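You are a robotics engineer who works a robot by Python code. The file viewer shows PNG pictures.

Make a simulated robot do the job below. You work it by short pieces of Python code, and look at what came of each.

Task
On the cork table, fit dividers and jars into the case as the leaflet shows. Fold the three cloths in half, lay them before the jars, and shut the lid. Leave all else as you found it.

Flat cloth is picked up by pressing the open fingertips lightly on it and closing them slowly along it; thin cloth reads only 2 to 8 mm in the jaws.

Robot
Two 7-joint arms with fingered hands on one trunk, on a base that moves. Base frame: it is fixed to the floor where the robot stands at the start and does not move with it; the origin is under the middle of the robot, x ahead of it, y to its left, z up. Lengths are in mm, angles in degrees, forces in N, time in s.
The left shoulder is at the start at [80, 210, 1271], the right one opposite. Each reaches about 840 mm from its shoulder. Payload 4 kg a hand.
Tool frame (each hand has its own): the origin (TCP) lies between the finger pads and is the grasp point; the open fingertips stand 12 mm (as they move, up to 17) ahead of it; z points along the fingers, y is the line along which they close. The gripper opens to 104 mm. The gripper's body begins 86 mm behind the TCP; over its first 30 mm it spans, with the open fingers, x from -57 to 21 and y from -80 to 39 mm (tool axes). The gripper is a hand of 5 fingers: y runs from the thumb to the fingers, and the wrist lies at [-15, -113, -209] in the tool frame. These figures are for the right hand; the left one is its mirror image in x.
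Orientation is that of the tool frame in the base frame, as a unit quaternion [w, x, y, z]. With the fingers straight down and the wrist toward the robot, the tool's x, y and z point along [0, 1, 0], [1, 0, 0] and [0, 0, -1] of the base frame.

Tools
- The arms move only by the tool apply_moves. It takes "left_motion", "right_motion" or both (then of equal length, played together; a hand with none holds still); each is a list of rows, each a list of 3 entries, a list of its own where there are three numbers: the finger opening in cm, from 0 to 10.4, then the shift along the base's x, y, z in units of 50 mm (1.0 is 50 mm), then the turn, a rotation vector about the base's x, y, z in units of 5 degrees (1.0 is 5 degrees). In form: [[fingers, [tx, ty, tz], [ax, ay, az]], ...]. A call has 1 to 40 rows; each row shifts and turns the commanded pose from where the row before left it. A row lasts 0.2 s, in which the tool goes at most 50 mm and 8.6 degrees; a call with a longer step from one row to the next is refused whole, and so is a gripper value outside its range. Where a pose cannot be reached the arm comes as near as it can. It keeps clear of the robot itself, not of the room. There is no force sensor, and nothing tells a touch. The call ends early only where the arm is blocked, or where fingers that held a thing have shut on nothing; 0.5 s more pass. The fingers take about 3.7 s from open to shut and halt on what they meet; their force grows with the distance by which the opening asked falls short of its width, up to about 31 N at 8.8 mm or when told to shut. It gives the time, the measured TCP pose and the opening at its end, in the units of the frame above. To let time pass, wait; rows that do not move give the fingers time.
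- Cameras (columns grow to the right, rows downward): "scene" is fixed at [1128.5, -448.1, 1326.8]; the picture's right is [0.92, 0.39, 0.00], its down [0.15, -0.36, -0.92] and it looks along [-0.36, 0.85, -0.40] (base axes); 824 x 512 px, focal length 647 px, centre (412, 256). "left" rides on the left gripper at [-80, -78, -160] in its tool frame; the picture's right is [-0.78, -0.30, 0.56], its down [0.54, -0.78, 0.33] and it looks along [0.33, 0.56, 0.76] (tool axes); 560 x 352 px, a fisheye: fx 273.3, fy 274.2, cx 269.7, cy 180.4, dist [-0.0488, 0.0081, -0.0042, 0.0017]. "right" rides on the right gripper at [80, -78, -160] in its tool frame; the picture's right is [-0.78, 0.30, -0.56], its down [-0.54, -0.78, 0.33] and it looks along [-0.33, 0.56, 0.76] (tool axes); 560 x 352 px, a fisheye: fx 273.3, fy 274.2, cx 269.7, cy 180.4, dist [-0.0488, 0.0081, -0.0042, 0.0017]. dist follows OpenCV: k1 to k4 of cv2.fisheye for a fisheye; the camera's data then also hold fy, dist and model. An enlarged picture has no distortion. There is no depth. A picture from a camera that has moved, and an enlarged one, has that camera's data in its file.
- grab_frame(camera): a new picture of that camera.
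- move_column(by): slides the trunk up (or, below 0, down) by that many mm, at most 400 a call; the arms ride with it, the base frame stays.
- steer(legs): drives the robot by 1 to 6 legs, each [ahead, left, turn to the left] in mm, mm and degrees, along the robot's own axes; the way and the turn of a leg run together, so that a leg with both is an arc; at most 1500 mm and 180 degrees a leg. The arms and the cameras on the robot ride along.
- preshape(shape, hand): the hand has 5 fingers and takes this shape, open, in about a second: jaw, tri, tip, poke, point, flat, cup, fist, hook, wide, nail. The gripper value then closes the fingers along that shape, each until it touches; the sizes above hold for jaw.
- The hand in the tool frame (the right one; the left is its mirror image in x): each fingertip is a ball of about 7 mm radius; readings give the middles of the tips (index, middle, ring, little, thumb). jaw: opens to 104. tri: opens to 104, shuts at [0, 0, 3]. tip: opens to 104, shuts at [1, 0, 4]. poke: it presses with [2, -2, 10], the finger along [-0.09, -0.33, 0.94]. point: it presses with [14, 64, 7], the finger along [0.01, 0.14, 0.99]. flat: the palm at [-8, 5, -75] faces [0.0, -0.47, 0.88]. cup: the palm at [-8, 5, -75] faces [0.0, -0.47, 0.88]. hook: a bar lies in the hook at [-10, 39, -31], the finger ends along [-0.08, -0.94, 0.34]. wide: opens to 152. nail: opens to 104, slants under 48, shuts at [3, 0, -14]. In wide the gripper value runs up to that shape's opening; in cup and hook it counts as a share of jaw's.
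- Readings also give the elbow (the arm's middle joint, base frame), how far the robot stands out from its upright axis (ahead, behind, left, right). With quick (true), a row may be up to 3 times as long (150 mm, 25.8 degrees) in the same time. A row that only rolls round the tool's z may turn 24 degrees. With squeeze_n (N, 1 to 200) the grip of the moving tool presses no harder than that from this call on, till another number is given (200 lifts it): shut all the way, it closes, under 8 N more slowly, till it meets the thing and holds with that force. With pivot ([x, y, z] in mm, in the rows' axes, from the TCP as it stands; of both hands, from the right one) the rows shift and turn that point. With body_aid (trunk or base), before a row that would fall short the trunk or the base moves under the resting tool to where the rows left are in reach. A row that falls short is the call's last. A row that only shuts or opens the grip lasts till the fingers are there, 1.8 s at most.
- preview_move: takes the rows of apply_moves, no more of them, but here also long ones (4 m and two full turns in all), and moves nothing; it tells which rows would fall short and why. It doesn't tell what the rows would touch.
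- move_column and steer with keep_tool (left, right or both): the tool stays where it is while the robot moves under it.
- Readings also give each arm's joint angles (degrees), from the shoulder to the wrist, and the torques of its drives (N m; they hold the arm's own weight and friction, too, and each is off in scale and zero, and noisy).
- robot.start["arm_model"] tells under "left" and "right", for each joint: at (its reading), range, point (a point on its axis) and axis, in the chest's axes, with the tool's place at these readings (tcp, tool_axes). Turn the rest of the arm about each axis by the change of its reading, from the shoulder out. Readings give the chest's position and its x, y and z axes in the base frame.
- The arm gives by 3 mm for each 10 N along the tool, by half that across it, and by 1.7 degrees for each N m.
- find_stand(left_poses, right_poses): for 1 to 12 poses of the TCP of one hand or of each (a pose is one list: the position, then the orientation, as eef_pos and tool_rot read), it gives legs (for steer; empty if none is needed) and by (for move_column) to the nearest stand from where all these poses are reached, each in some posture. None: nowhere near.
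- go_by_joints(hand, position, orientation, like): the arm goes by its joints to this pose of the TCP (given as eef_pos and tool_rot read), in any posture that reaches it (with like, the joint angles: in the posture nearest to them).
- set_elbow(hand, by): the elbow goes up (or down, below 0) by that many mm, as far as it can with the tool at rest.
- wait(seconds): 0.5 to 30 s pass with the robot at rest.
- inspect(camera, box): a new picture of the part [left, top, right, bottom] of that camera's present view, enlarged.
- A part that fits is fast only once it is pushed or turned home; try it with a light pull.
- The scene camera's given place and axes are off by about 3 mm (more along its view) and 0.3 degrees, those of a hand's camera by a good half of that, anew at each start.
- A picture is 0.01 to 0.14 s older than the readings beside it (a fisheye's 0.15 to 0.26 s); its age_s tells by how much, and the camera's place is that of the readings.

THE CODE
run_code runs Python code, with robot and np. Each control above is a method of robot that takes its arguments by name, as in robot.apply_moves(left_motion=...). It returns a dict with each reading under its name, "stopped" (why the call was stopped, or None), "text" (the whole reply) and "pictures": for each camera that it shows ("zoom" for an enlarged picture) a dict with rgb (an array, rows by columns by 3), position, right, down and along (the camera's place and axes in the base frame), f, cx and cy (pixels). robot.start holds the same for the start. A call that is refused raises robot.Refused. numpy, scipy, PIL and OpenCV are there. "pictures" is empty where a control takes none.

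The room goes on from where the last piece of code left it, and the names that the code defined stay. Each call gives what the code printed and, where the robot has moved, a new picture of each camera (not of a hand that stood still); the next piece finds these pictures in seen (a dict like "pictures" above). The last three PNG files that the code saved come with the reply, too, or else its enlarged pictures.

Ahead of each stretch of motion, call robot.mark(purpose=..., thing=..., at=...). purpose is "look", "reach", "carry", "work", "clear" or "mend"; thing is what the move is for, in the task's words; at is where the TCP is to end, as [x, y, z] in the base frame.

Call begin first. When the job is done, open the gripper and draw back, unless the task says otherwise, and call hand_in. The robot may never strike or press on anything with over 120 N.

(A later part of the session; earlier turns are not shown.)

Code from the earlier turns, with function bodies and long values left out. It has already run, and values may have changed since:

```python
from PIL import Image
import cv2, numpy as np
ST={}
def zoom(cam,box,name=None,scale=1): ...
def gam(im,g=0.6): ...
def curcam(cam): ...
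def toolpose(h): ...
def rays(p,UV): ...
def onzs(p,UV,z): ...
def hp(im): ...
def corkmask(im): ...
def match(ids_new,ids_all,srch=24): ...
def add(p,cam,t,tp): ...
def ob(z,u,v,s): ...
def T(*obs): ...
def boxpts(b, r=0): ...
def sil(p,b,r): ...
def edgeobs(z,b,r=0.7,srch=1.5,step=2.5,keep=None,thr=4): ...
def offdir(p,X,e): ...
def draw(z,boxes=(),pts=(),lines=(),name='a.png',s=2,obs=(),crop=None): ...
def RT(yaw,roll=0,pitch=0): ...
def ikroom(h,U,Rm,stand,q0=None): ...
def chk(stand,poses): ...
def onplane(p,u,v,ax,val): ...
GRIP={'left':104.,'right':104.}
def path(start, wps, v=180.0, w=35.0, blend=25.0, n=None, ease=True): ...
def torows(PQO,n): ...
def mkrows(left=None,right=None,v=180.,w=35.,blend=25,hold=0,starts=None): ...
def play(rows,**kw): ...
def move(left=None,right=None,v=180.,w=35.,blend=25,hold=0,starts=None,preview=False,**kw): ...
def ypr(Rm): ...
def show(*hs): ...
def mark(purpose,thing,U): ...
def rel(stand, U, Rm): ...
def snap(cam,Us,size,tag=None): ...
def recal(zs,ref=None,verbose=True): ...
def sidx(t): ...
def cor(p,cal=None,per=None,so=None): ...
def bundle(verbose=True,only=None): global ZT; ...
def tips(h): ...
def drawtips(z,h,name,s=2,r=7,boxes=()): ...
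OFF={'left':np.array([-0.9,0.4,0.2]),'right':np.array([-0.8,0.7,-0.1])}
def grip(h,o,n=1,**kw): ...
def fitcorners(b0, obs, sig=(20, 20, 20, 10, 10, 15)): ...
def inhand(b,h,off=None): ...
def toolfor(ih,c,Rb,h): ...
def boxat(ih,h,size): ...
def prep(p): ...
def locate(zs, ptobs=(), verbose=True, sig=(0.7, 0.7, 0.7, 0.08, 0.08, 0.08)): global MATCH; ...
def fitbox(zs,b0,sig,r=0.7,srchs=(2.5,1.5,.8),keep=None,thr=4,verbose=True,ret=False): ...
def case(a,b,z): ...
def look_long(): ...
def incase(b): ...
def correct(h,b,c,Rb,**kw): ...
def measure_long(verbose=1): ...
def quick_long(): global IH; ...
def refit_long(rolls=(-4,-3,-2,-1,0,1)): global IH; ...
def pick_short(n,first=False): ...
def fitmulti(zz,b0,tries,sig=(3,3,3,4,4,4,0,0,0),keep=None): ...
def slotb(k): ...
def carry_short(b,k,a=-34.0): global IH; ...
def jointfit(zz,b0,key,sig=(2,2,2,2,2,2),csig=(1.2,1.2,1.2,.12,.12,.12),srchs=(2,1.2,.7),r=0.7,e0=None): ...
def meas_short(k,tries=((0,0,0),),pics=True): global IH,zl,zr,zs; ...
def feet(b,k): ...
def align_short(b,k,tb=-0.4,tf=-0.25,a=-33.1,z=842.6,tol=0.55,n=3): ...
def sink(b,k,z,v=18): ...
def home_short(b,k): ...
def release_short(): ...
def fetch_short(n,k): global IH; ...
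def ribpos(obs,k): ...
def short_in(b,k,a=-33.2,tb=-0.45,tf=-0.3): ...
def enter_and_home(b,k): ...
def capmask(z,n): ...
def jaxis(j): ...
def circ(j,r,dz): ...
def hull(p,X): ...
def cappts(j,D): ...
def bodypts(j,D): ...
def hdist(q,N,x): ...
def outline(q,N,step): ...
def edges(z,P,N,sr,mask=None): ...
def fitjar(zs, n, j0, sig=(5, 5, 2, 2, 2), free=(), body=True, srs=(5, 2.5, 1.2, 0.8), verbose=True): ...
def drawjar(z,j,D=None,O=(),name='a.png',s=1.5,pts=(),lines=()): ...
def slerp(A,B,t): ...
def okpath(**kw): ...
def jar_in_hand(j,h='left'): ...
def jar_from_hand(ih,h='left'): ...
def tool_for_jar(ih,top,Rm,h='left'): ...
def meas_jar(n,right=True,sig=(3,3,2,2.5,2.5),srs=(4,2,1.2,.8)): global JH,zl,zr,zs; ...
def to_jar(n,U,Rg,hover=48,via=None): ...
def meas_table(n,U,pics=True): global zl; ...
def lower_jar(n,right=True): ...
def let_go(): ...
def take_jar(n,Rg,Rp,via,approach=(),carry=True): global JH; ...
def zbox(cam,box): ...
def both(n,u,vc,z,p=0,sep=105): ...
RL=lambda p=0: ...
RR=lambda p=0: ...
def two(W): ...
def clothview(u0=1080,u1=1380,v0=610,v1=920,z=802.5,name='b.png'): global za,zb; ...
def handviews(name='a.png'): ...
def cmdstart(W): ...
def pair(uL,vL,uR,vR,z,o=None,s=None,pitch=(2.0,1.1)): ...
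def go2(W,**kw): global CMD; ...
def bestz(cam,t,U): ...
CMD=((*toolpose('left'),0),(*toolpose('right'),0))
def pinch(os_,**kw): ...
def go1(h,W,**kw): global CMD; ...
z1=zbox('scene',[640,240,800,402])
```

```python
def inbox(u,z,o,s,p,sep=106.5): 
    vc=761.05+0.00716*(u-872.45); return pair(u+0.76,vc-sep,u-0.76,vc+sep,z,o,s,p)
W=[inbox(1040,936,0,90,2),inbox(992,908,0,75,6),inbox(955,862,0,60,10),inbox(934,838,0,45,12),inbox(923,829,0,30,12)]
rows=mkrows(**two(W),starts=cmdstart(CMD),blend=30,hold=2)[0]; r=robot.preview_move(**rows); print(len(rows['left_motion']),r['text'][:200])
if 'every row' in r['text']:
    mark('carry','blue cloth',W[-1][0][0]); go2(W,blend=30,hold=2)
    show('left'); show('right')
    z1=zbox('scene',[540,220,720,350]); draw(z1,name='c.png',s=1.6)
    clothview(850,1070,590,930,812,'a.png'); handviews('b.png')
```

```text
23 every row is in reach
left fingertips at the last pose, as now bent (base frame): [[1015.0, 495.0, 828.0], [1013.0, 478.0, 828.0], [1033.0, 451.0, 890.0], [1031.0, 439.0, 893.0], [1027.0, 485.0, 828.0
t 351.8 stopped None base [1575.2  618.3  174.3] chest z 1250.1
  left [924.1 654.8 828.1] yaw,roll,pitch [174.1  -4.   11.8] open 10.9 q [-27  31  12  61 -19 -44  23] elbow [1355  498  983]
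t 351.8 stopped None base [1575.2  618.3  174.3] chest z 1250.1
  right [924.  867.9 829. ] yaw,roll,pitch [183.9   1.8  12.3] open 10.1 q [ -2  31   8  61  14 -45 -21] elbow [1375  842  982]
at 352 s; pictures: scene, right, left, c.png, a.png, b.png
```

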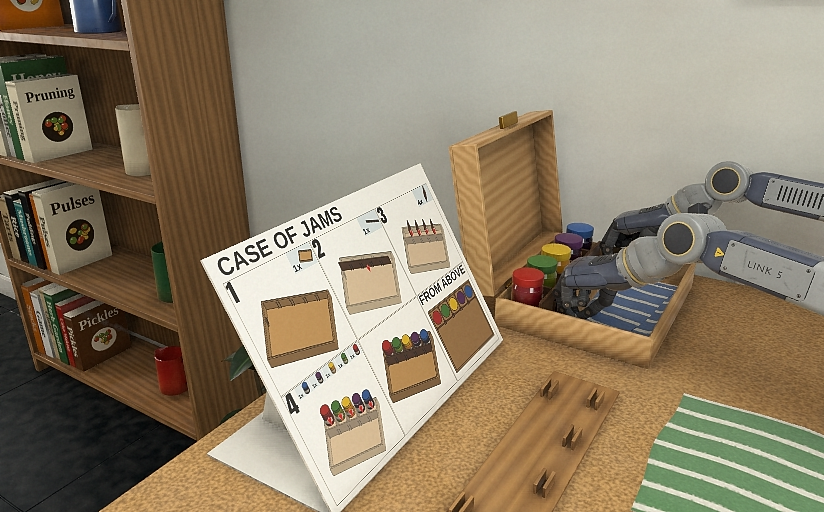

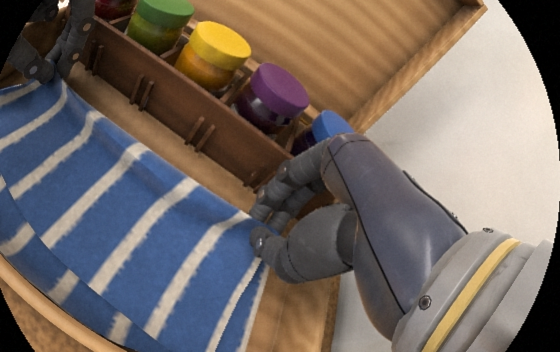

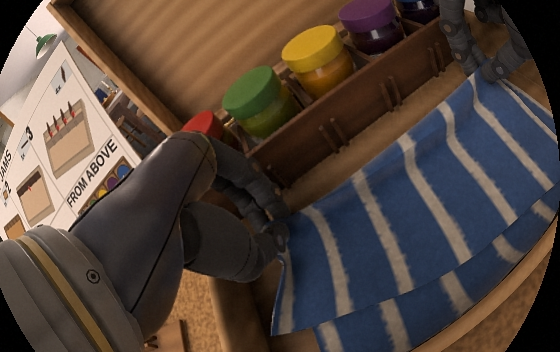

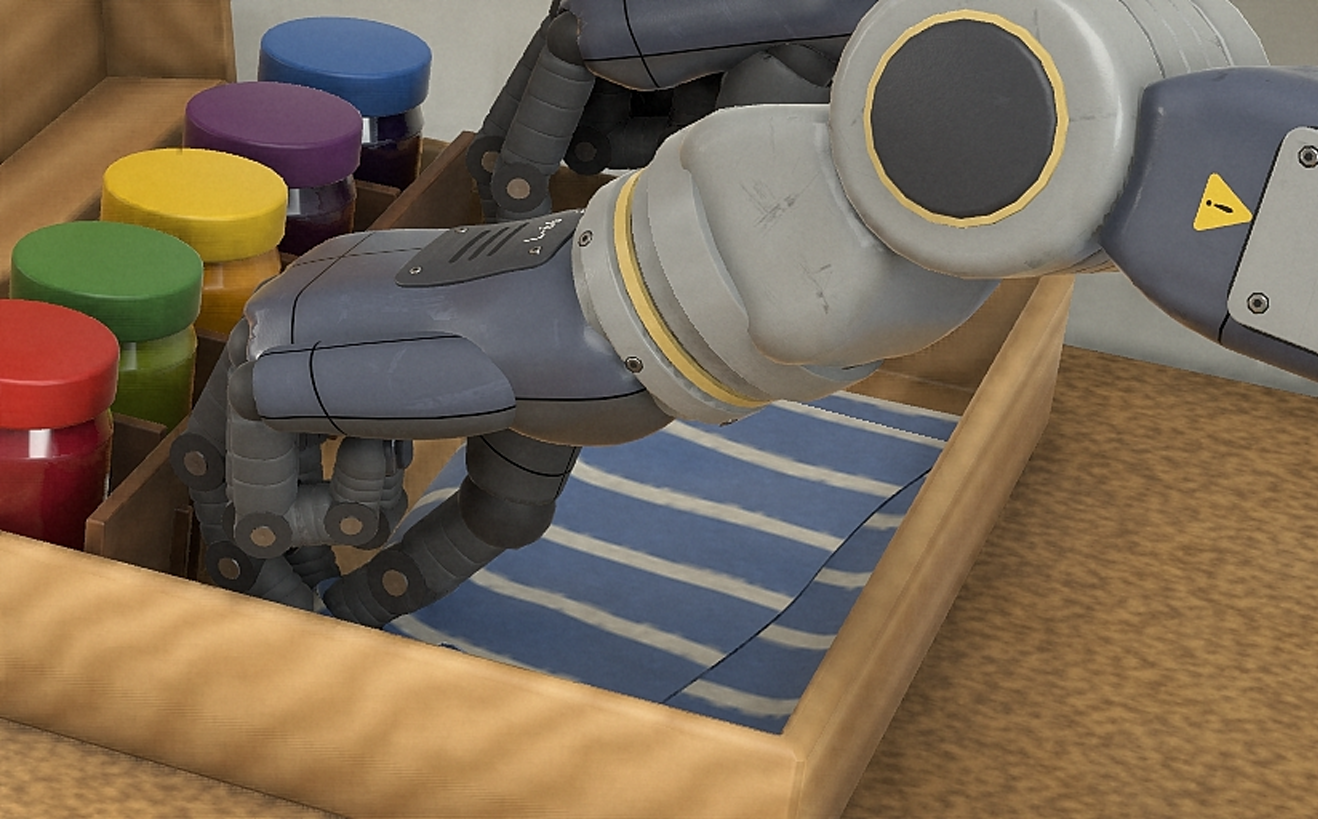

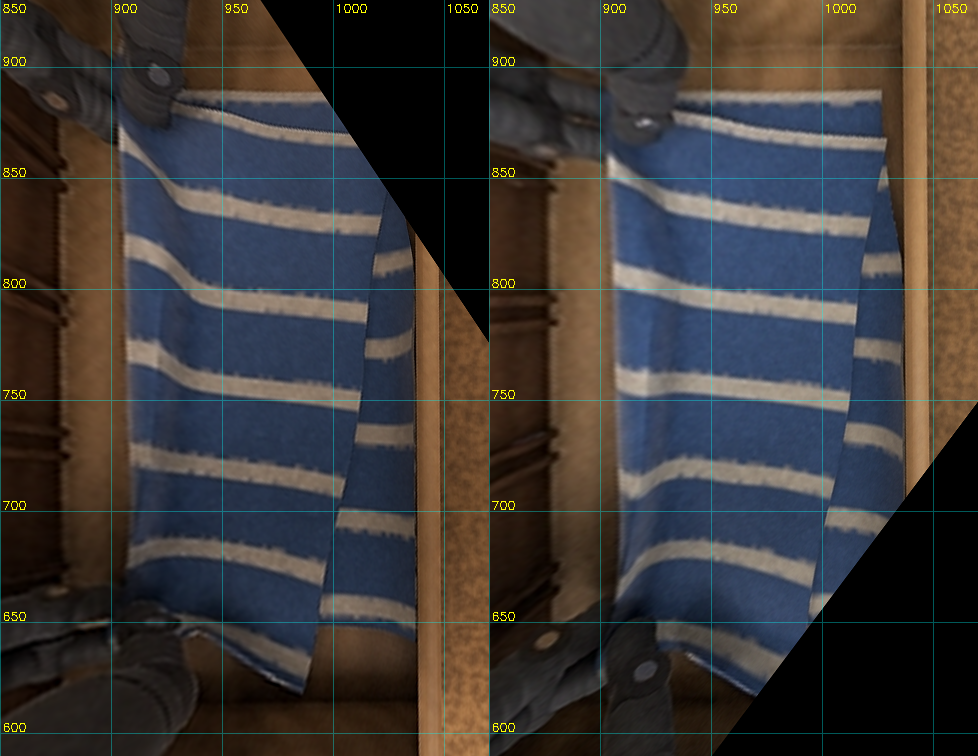

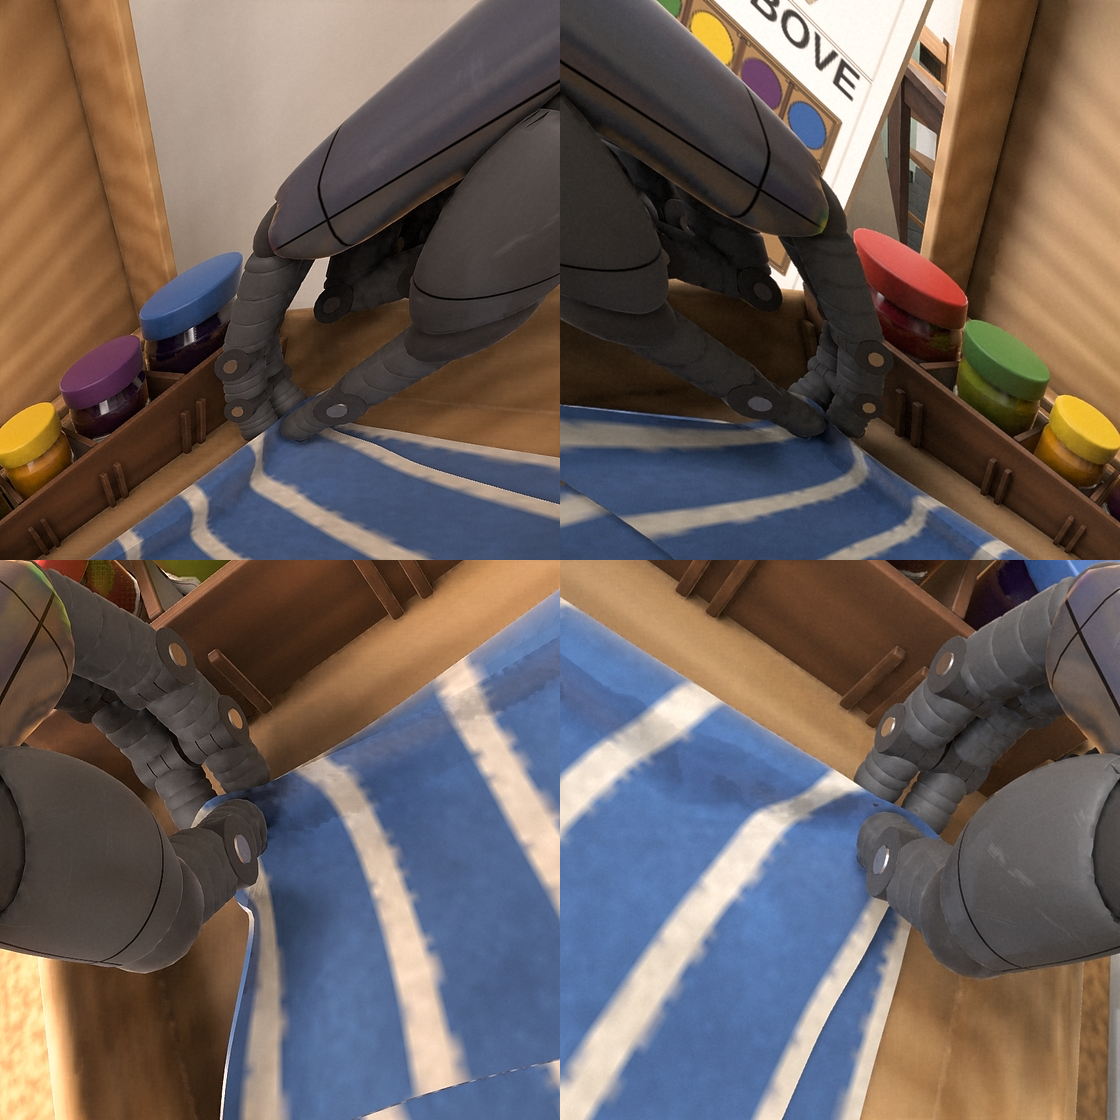

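```python
mark('carry','blue cloth',[916,655,827])
go2([inbox(915.5,827,0,15,20)],blend=10,hold=1,w=12)
mark('clear','blue cloth',[930,655,860])
go1('left',[inbox(921,829,22,7,20)],blend=5,hold=2)
print(ST['left_opening'],ST['left_fingertips'])
show('left'); show('right')
z1=zbox('scene',[540,220,720,350]); draw(z1,name='c.png',s=1.6)
clothview(850,1070,590,930,812,'a.png'); handviews('b.png')
```

```text
22.3 [[-9.5, 18.9, 4.3], [8.4, 17.5, 4.7], [25.0, -7.0, -56.2], [37.5, -7.7, -62.0], [-0.2, -19.2, 3.5]]
t 354.8 stopped None base [1575.2  618.3  174.3] chest z 1250.1
  left [921.5 654.9 828.4] yaw,roll,pitch [174.   -4.1  19.7] open 22.3 q [-28  27  12  62 -26 -34  29] elbow [1374  489  974]
t 354.8 stopped None base [1575.2  618.3  174.3] chest z 1250.1
  right [916.9 868.  826.6] yaw,roll,pitch [183.8   2.1  20. ] open 10.1 q [ -2  27   8  61  21 -35 -28] elbow [1391  843  974]
at 355 s; pictures: scene, right, left, c.png, a.png, b.png
```

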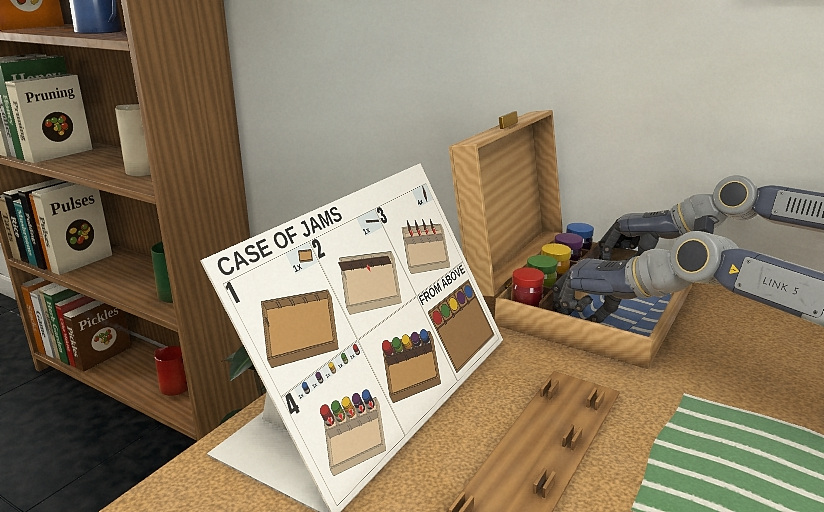

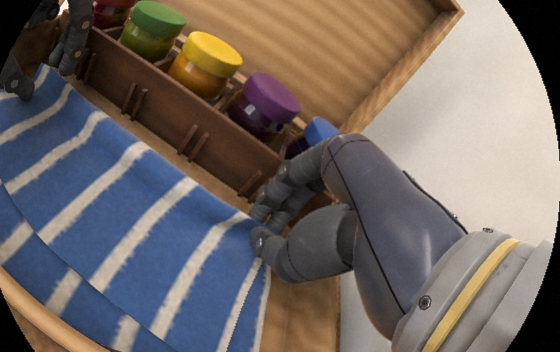

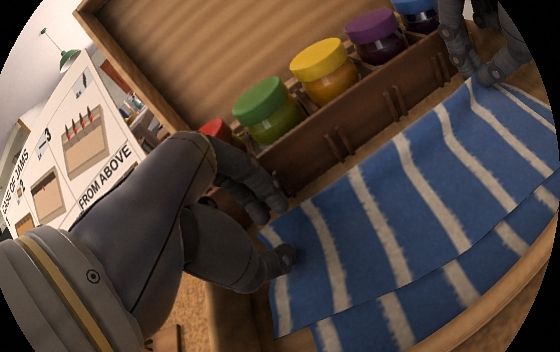

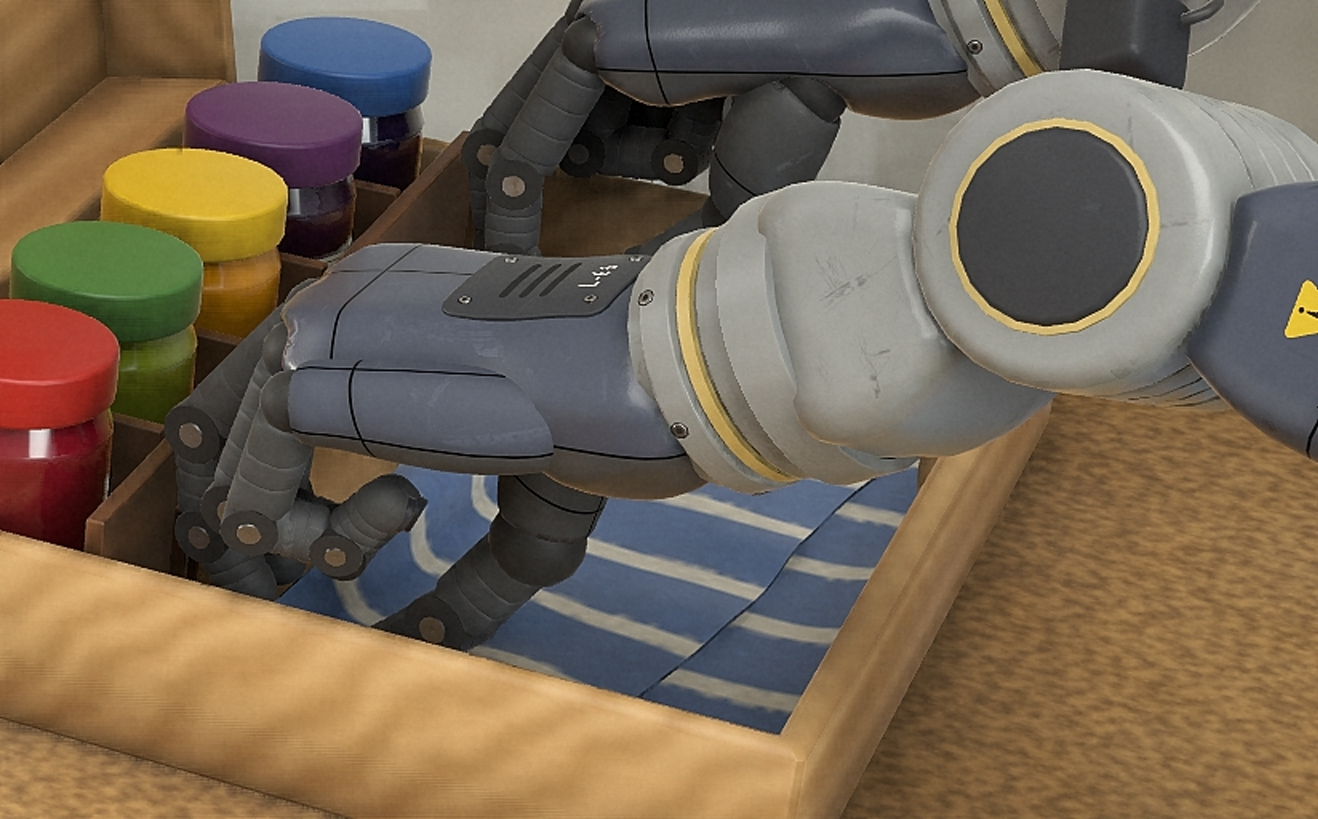

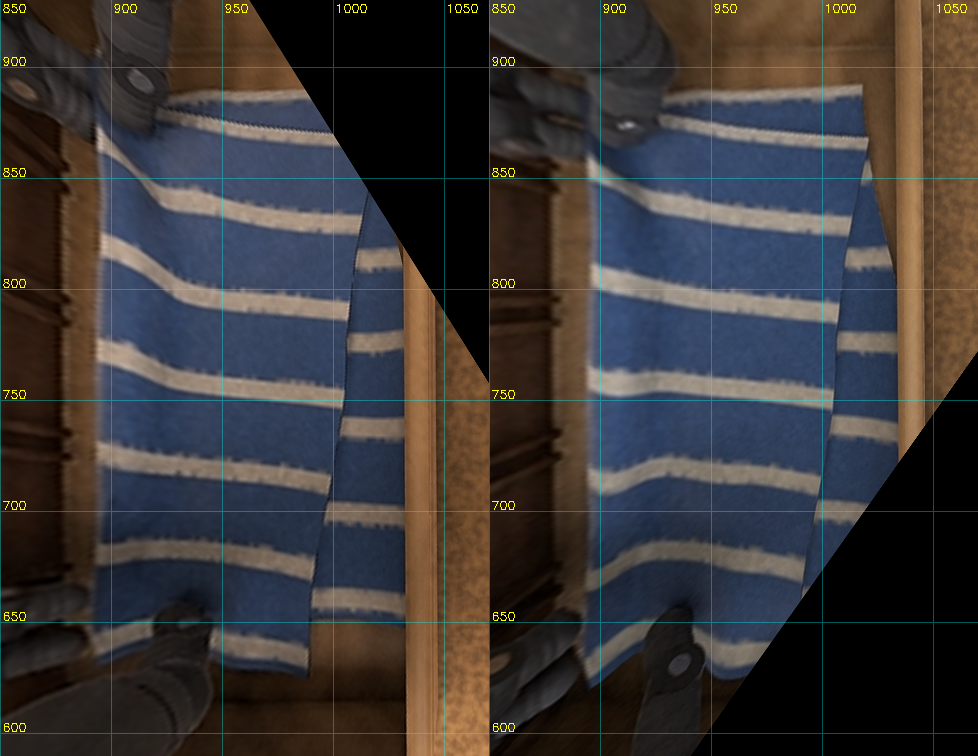

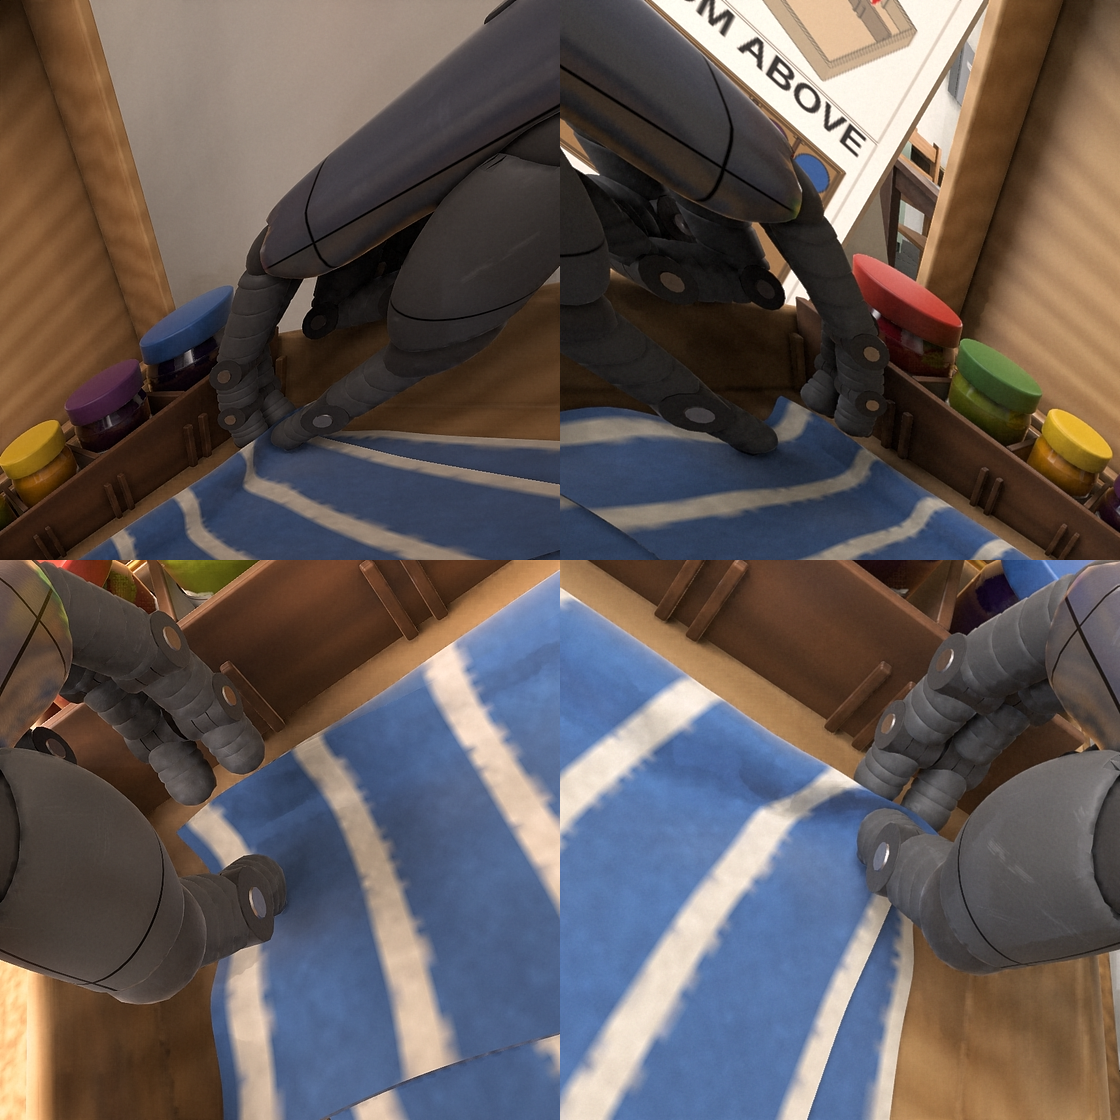

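```python
def thumbpose(U,Rm,o,s=None,h='left'):
    # tool pose that puts the middle of the thumb tip at U
    p=np.array(U,float)-Rm@np.array([0,-(o/2+8.2),2.8])-OFF[h]*[1,1,0]
    return (p,Rm,o)+((s,) if s else ())
Rt=RT(170,0,12); zc=808.5+1.8+7.5
W=[inbox(934,850,30,45,16)[0],thumbpose([972,639,zc+20],Rt,60,40),thumbpose([972,638,zc+5],Rt,60,30),thumbpose([972,638,zc-1.5],Rt,60,15),thumbpose([1010,651,zc],Rt,60,30)]
print([w[0].round() for w in W])
mark('mend','blue cloth',W[-1][0])
go1('left',[(w,None) for w in W[:2]],blend=12,hold=1,w=20); print(ST['left_opening'])
if ST['left_opening']<55: grip('left',60)
go1('left',[(w,None) for w in W[2:]],blend=8,hold=2,w=20)
show('left'); print((tips('left')+OFF['left']).round(1))
z1=zbox('scene',[540,220,720,350]); draw(z1,name='c.png',s=1.6)
clothview(850,1070,590,930,812,'a.png'); handviews('b.png')
```

```text
[array([936., 655., 850.]), array([937., 645., 848.]), array([937., 644., 833.]), array([937., 644., 827.]), array([975., 657., 828.])]
58.6
t 359.6 stopped None base [1575.2  618.3  174.3] chest z 1250.1
  left [973.9 656.7 828.9] yaw,roll,pitch [170.1   0.2  11.9] open 60.1 q [-31  23  10  72 -21 -48  23] elbow [1391  482  966]
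[[ 937.7  671.4  832.1]
 [ 935.7  655.7  832.7]
 [ 987.1  629.3  881.6]
 [ 987.7  619.2  888. ]
 [1010.1  651.9  817.8]]
at 360 s; pictures: scene, left, c.png, a.png, b.png
```

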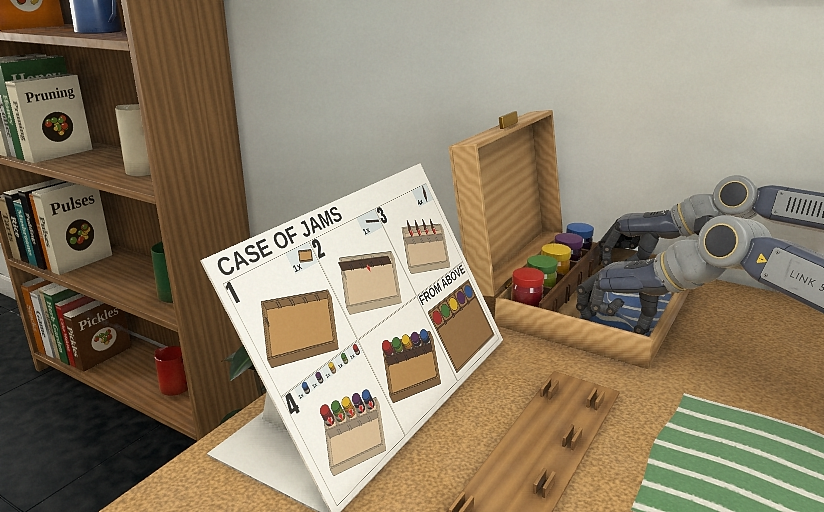

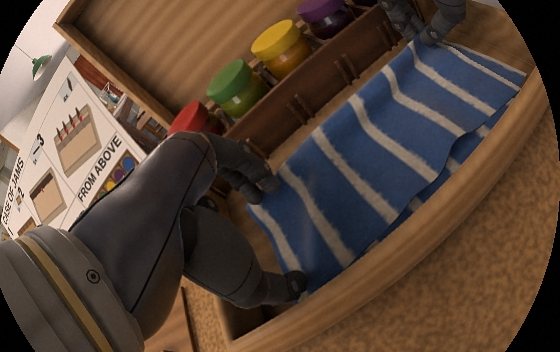

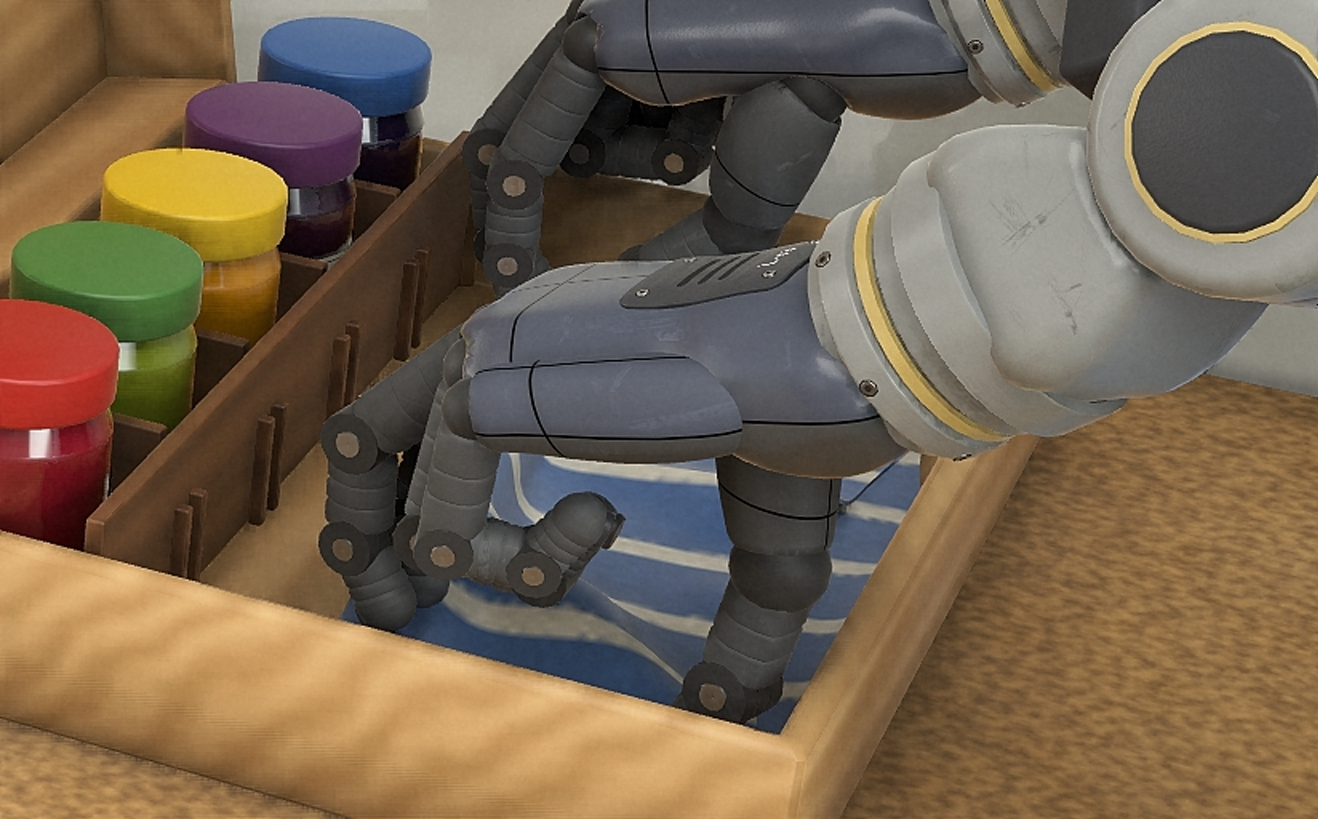

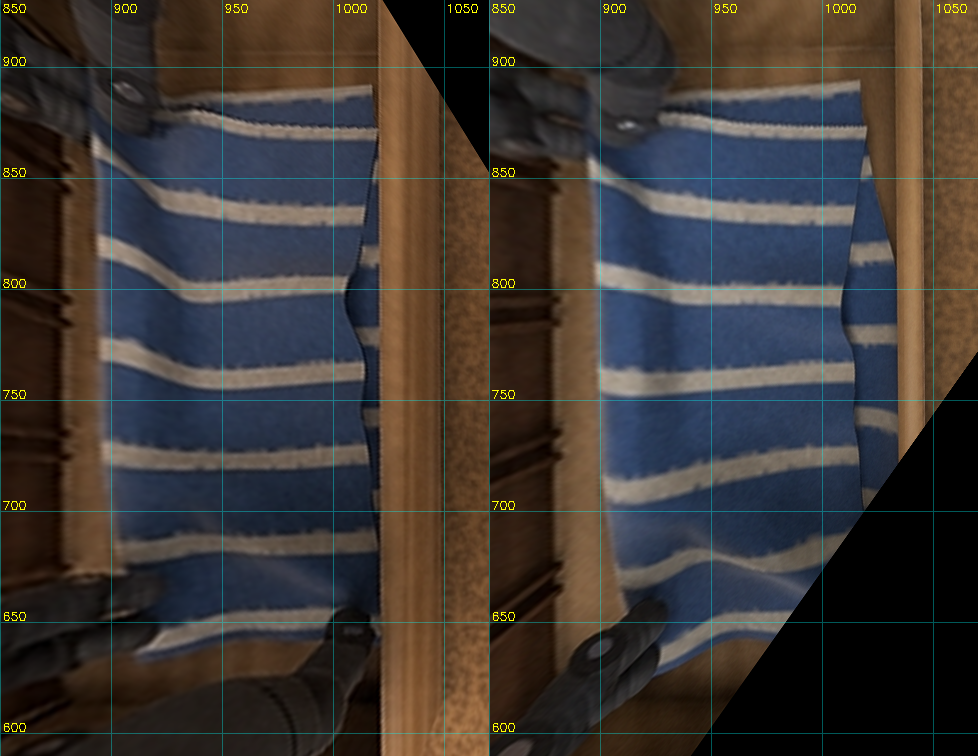

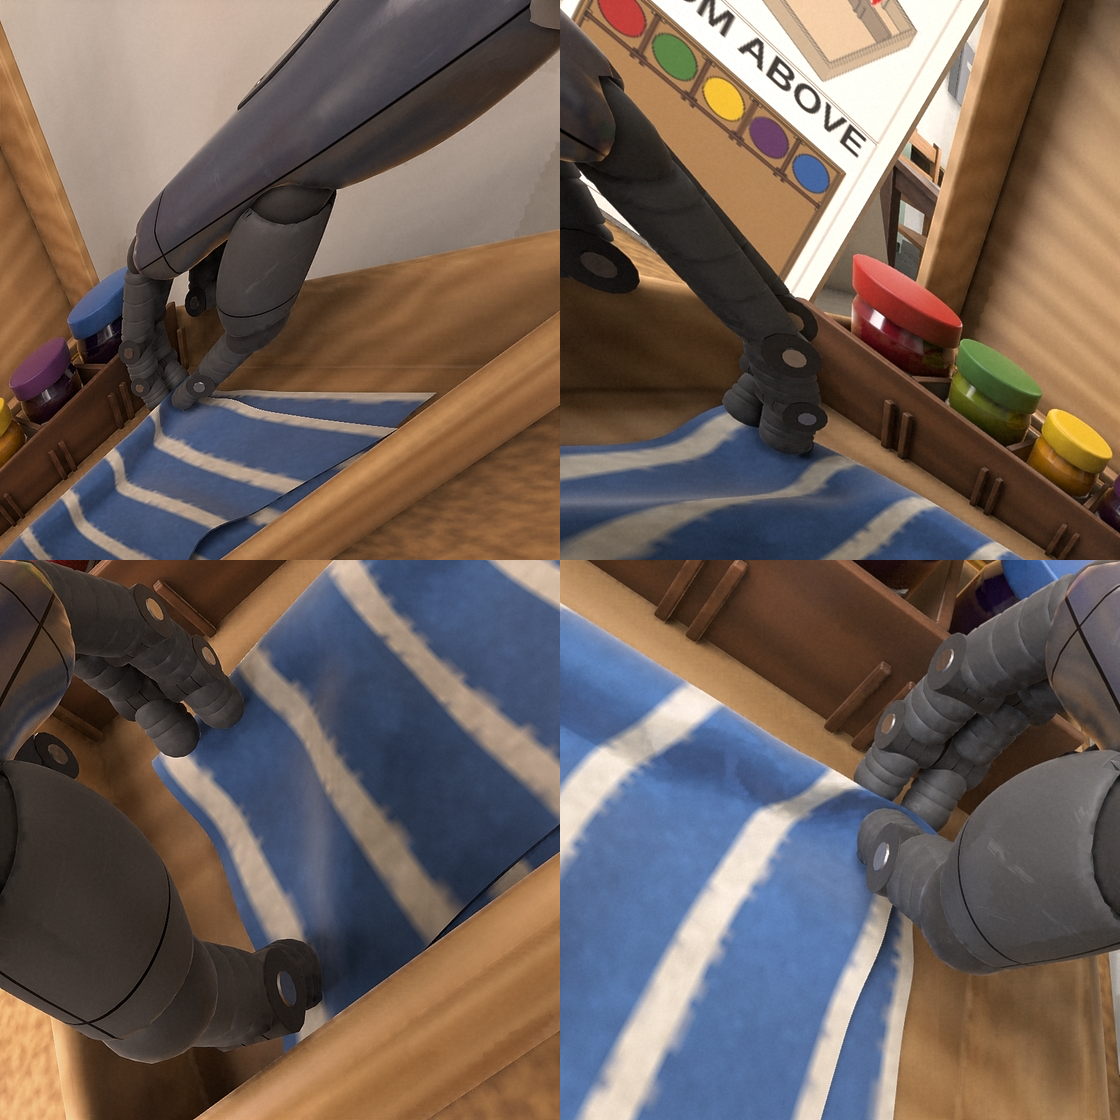

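```python
mark('clear','blue cloth',[935,655,900])
a=CMD[0]
W=[((a[0]+[-1,0,12],a[1],60,12),inbox(921,829,22,7,20)[1]),((a[0]+[-8,0,32],a[1],50,30),inbox(926,842,26,20,16)[1]),inbox(935,905,32,70,0)]
go2(W,blend=12,hold=3,w=25)
show('left'); show('right')
z1=zbox('scene',[540,220,720,350]); draw(z1,name='c.png',s=1.6)
clothview(850,1070,590,930,812,'a.png')
zz=[zoom('left',[290,190,450,350]),zoom('right',[110,190,270,350])]; Image.fromarray(np.hstack([z['rgb'] for z in zz])).save('b.png')
```

```text
t 363.0 stopped None base [1575.2  618.3  174.3] chest z 1250.1
  left [935.8 653.8 903.9] yaw,roll,pitch [174.1  -3.6  -0.1] open 30.9 q [-26  41  12  66 -14 -69  16] elbow [1316  519 1011]
t 363.0 stopped None base [1575.2  618.3  174.3] chest z 1250.1
  right [935.9 868.3 904.7] yaw,roll,pitch [183.8   2.1   0.5] open 31.5 q [ -2  41   7  66   6 -70 -14] elbow [1330  847 1010]
at 363 s; pictures: scene, right, left, c.png, a.png, b.png
```

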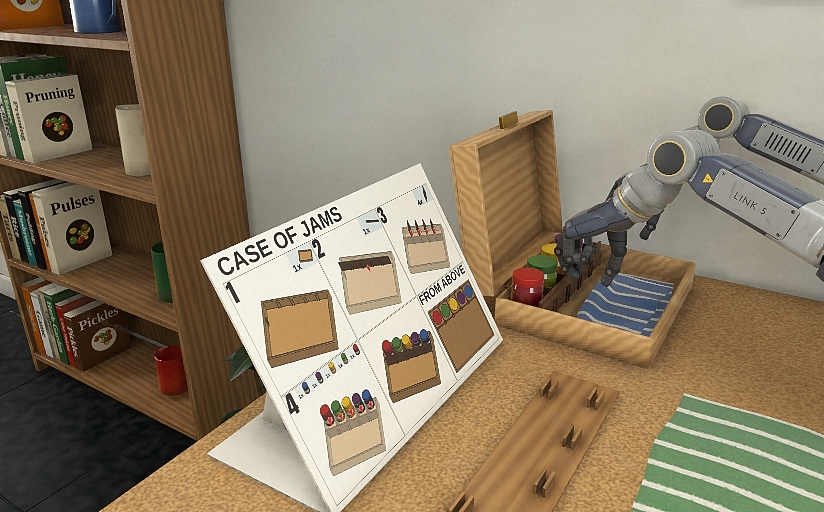

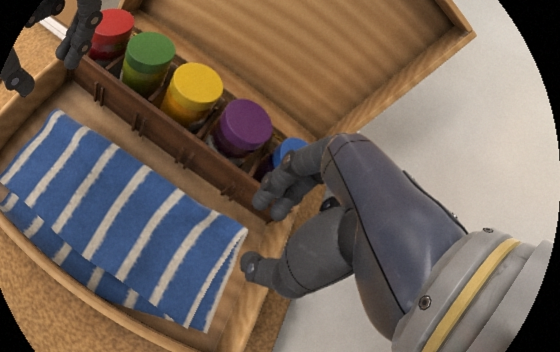

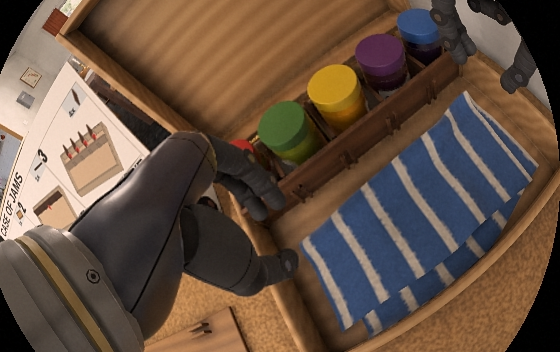

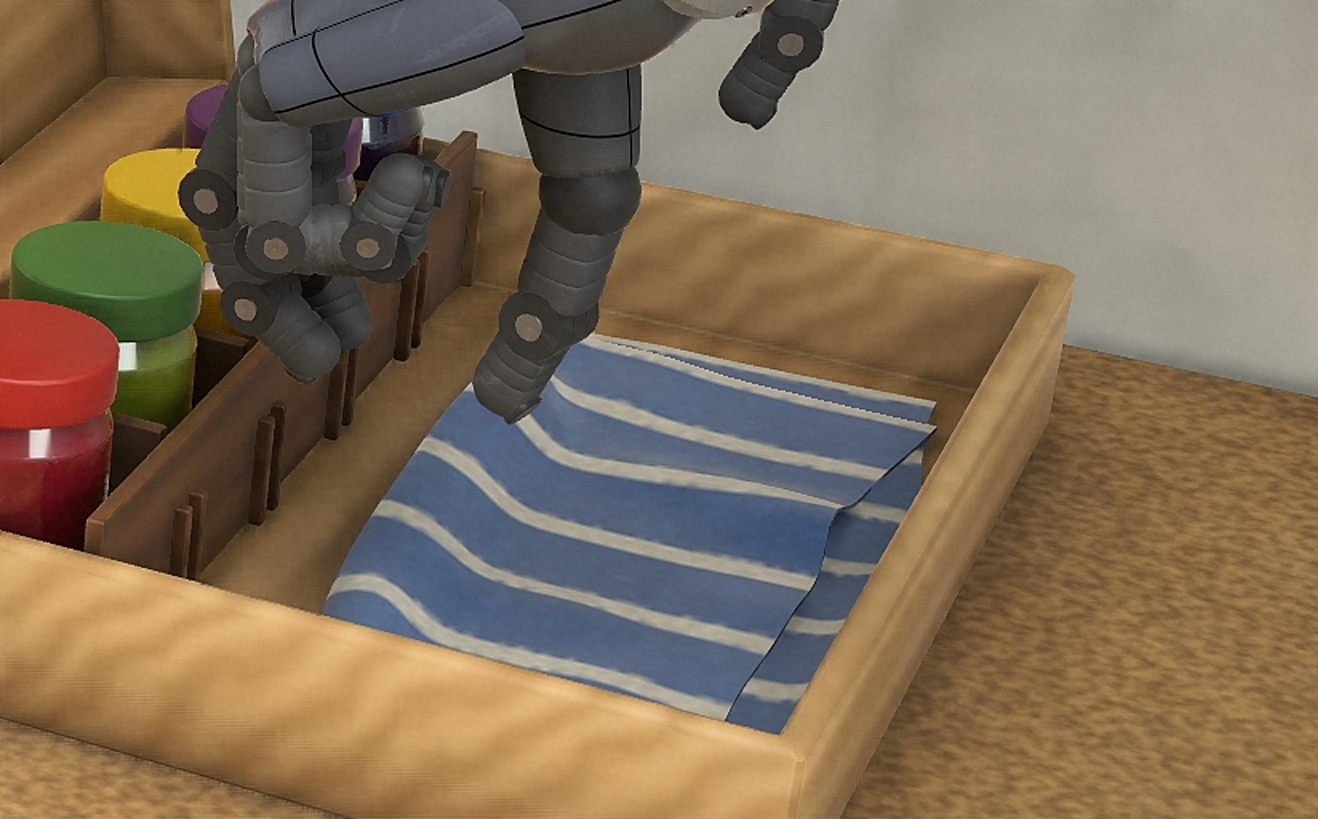

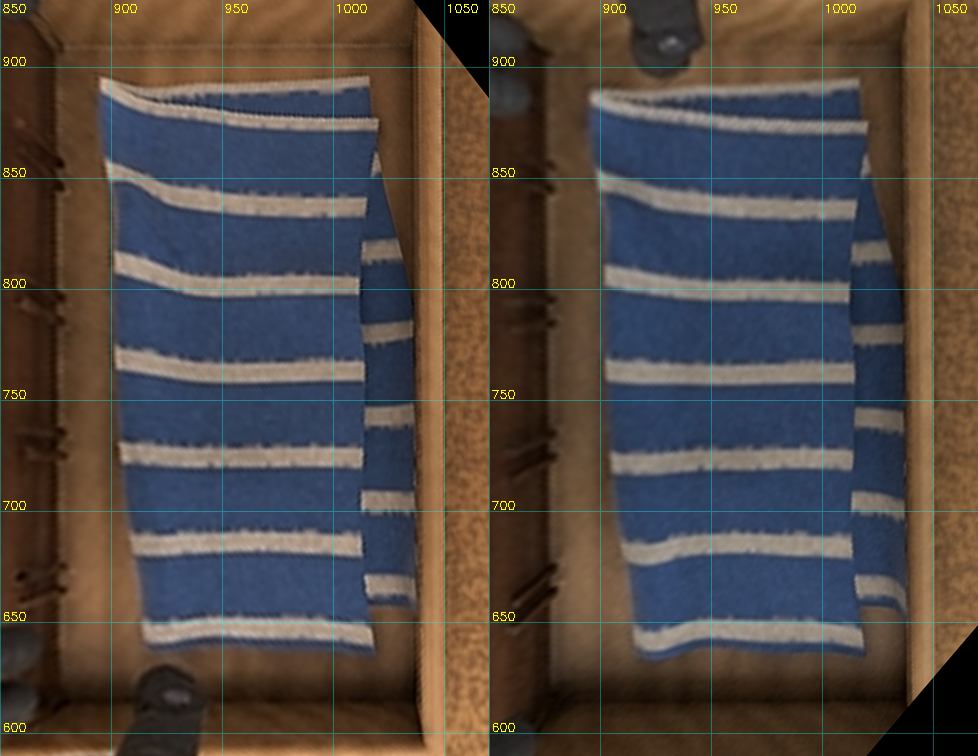

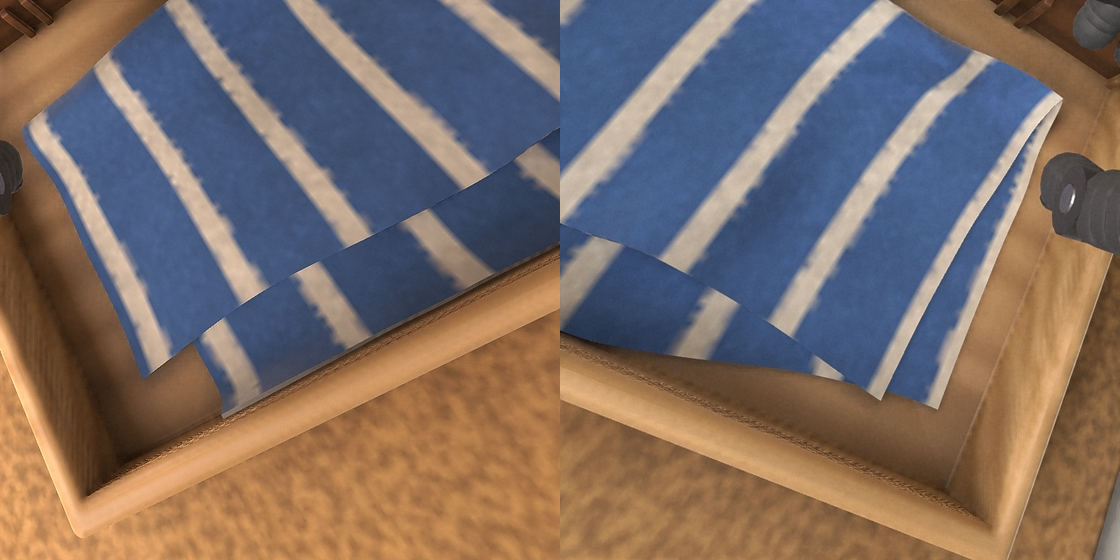

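```python
Rt=RT(170,0,10); o=84
W=[thumbpose([1001,646,zc+40],Rt,o,70),thumbpose([1001,645,zc+5],Rt,o,45),thumbpose([1001,645,zc-1.3],Rt,o,15),thumbpose([1019.5,652,zc-0.5],Rt,o,22)]
print([w[0].round() for w in W])
mark('mend','blue cloth',W[-1][0])
go1('left',[(w,None) for w in W[:1]],blend=12,hold=3,w=20,v=40); print(ST['left_opening'])
if ST['left_opening']<80: grip('left',o)
go1('left',[(w,None) for w in W[1:]],blend=8,hold=2,w=20)
show('left'); print((tips('left')+OFF['left']).round(1))
z1=zbox('scene',[540,220,720,350]); draw(z1,name='c.png',s=1.6)
clothview(850,1070,590,930,812,'a.png')
```

```text
[array([954., 654., 869.]), array([954., 653., 834.]), array([954., 653., 828.]), array([972., 660., 829.])]
85.9
t 367.7 stopped None base [1575.2  618.3  174.3] chest z 1250.1
  left [971.9 659.6 828.2] yaw,roll,pitch [169.9   0.3   9.8] open 82.1 q [-30  25   9  70 -20 -51  22] elbow [1383  485  970]
[[ 924.1  677.9  833. ]
 [ 920.9  659.7  832.5]
 [ 983.2  632.6  881.6]
 [ 983.   619.9  887.1]
 [1019.4  651.7  816.8]]
at 368 s; pictures: scene, left, c.png, a.png
```

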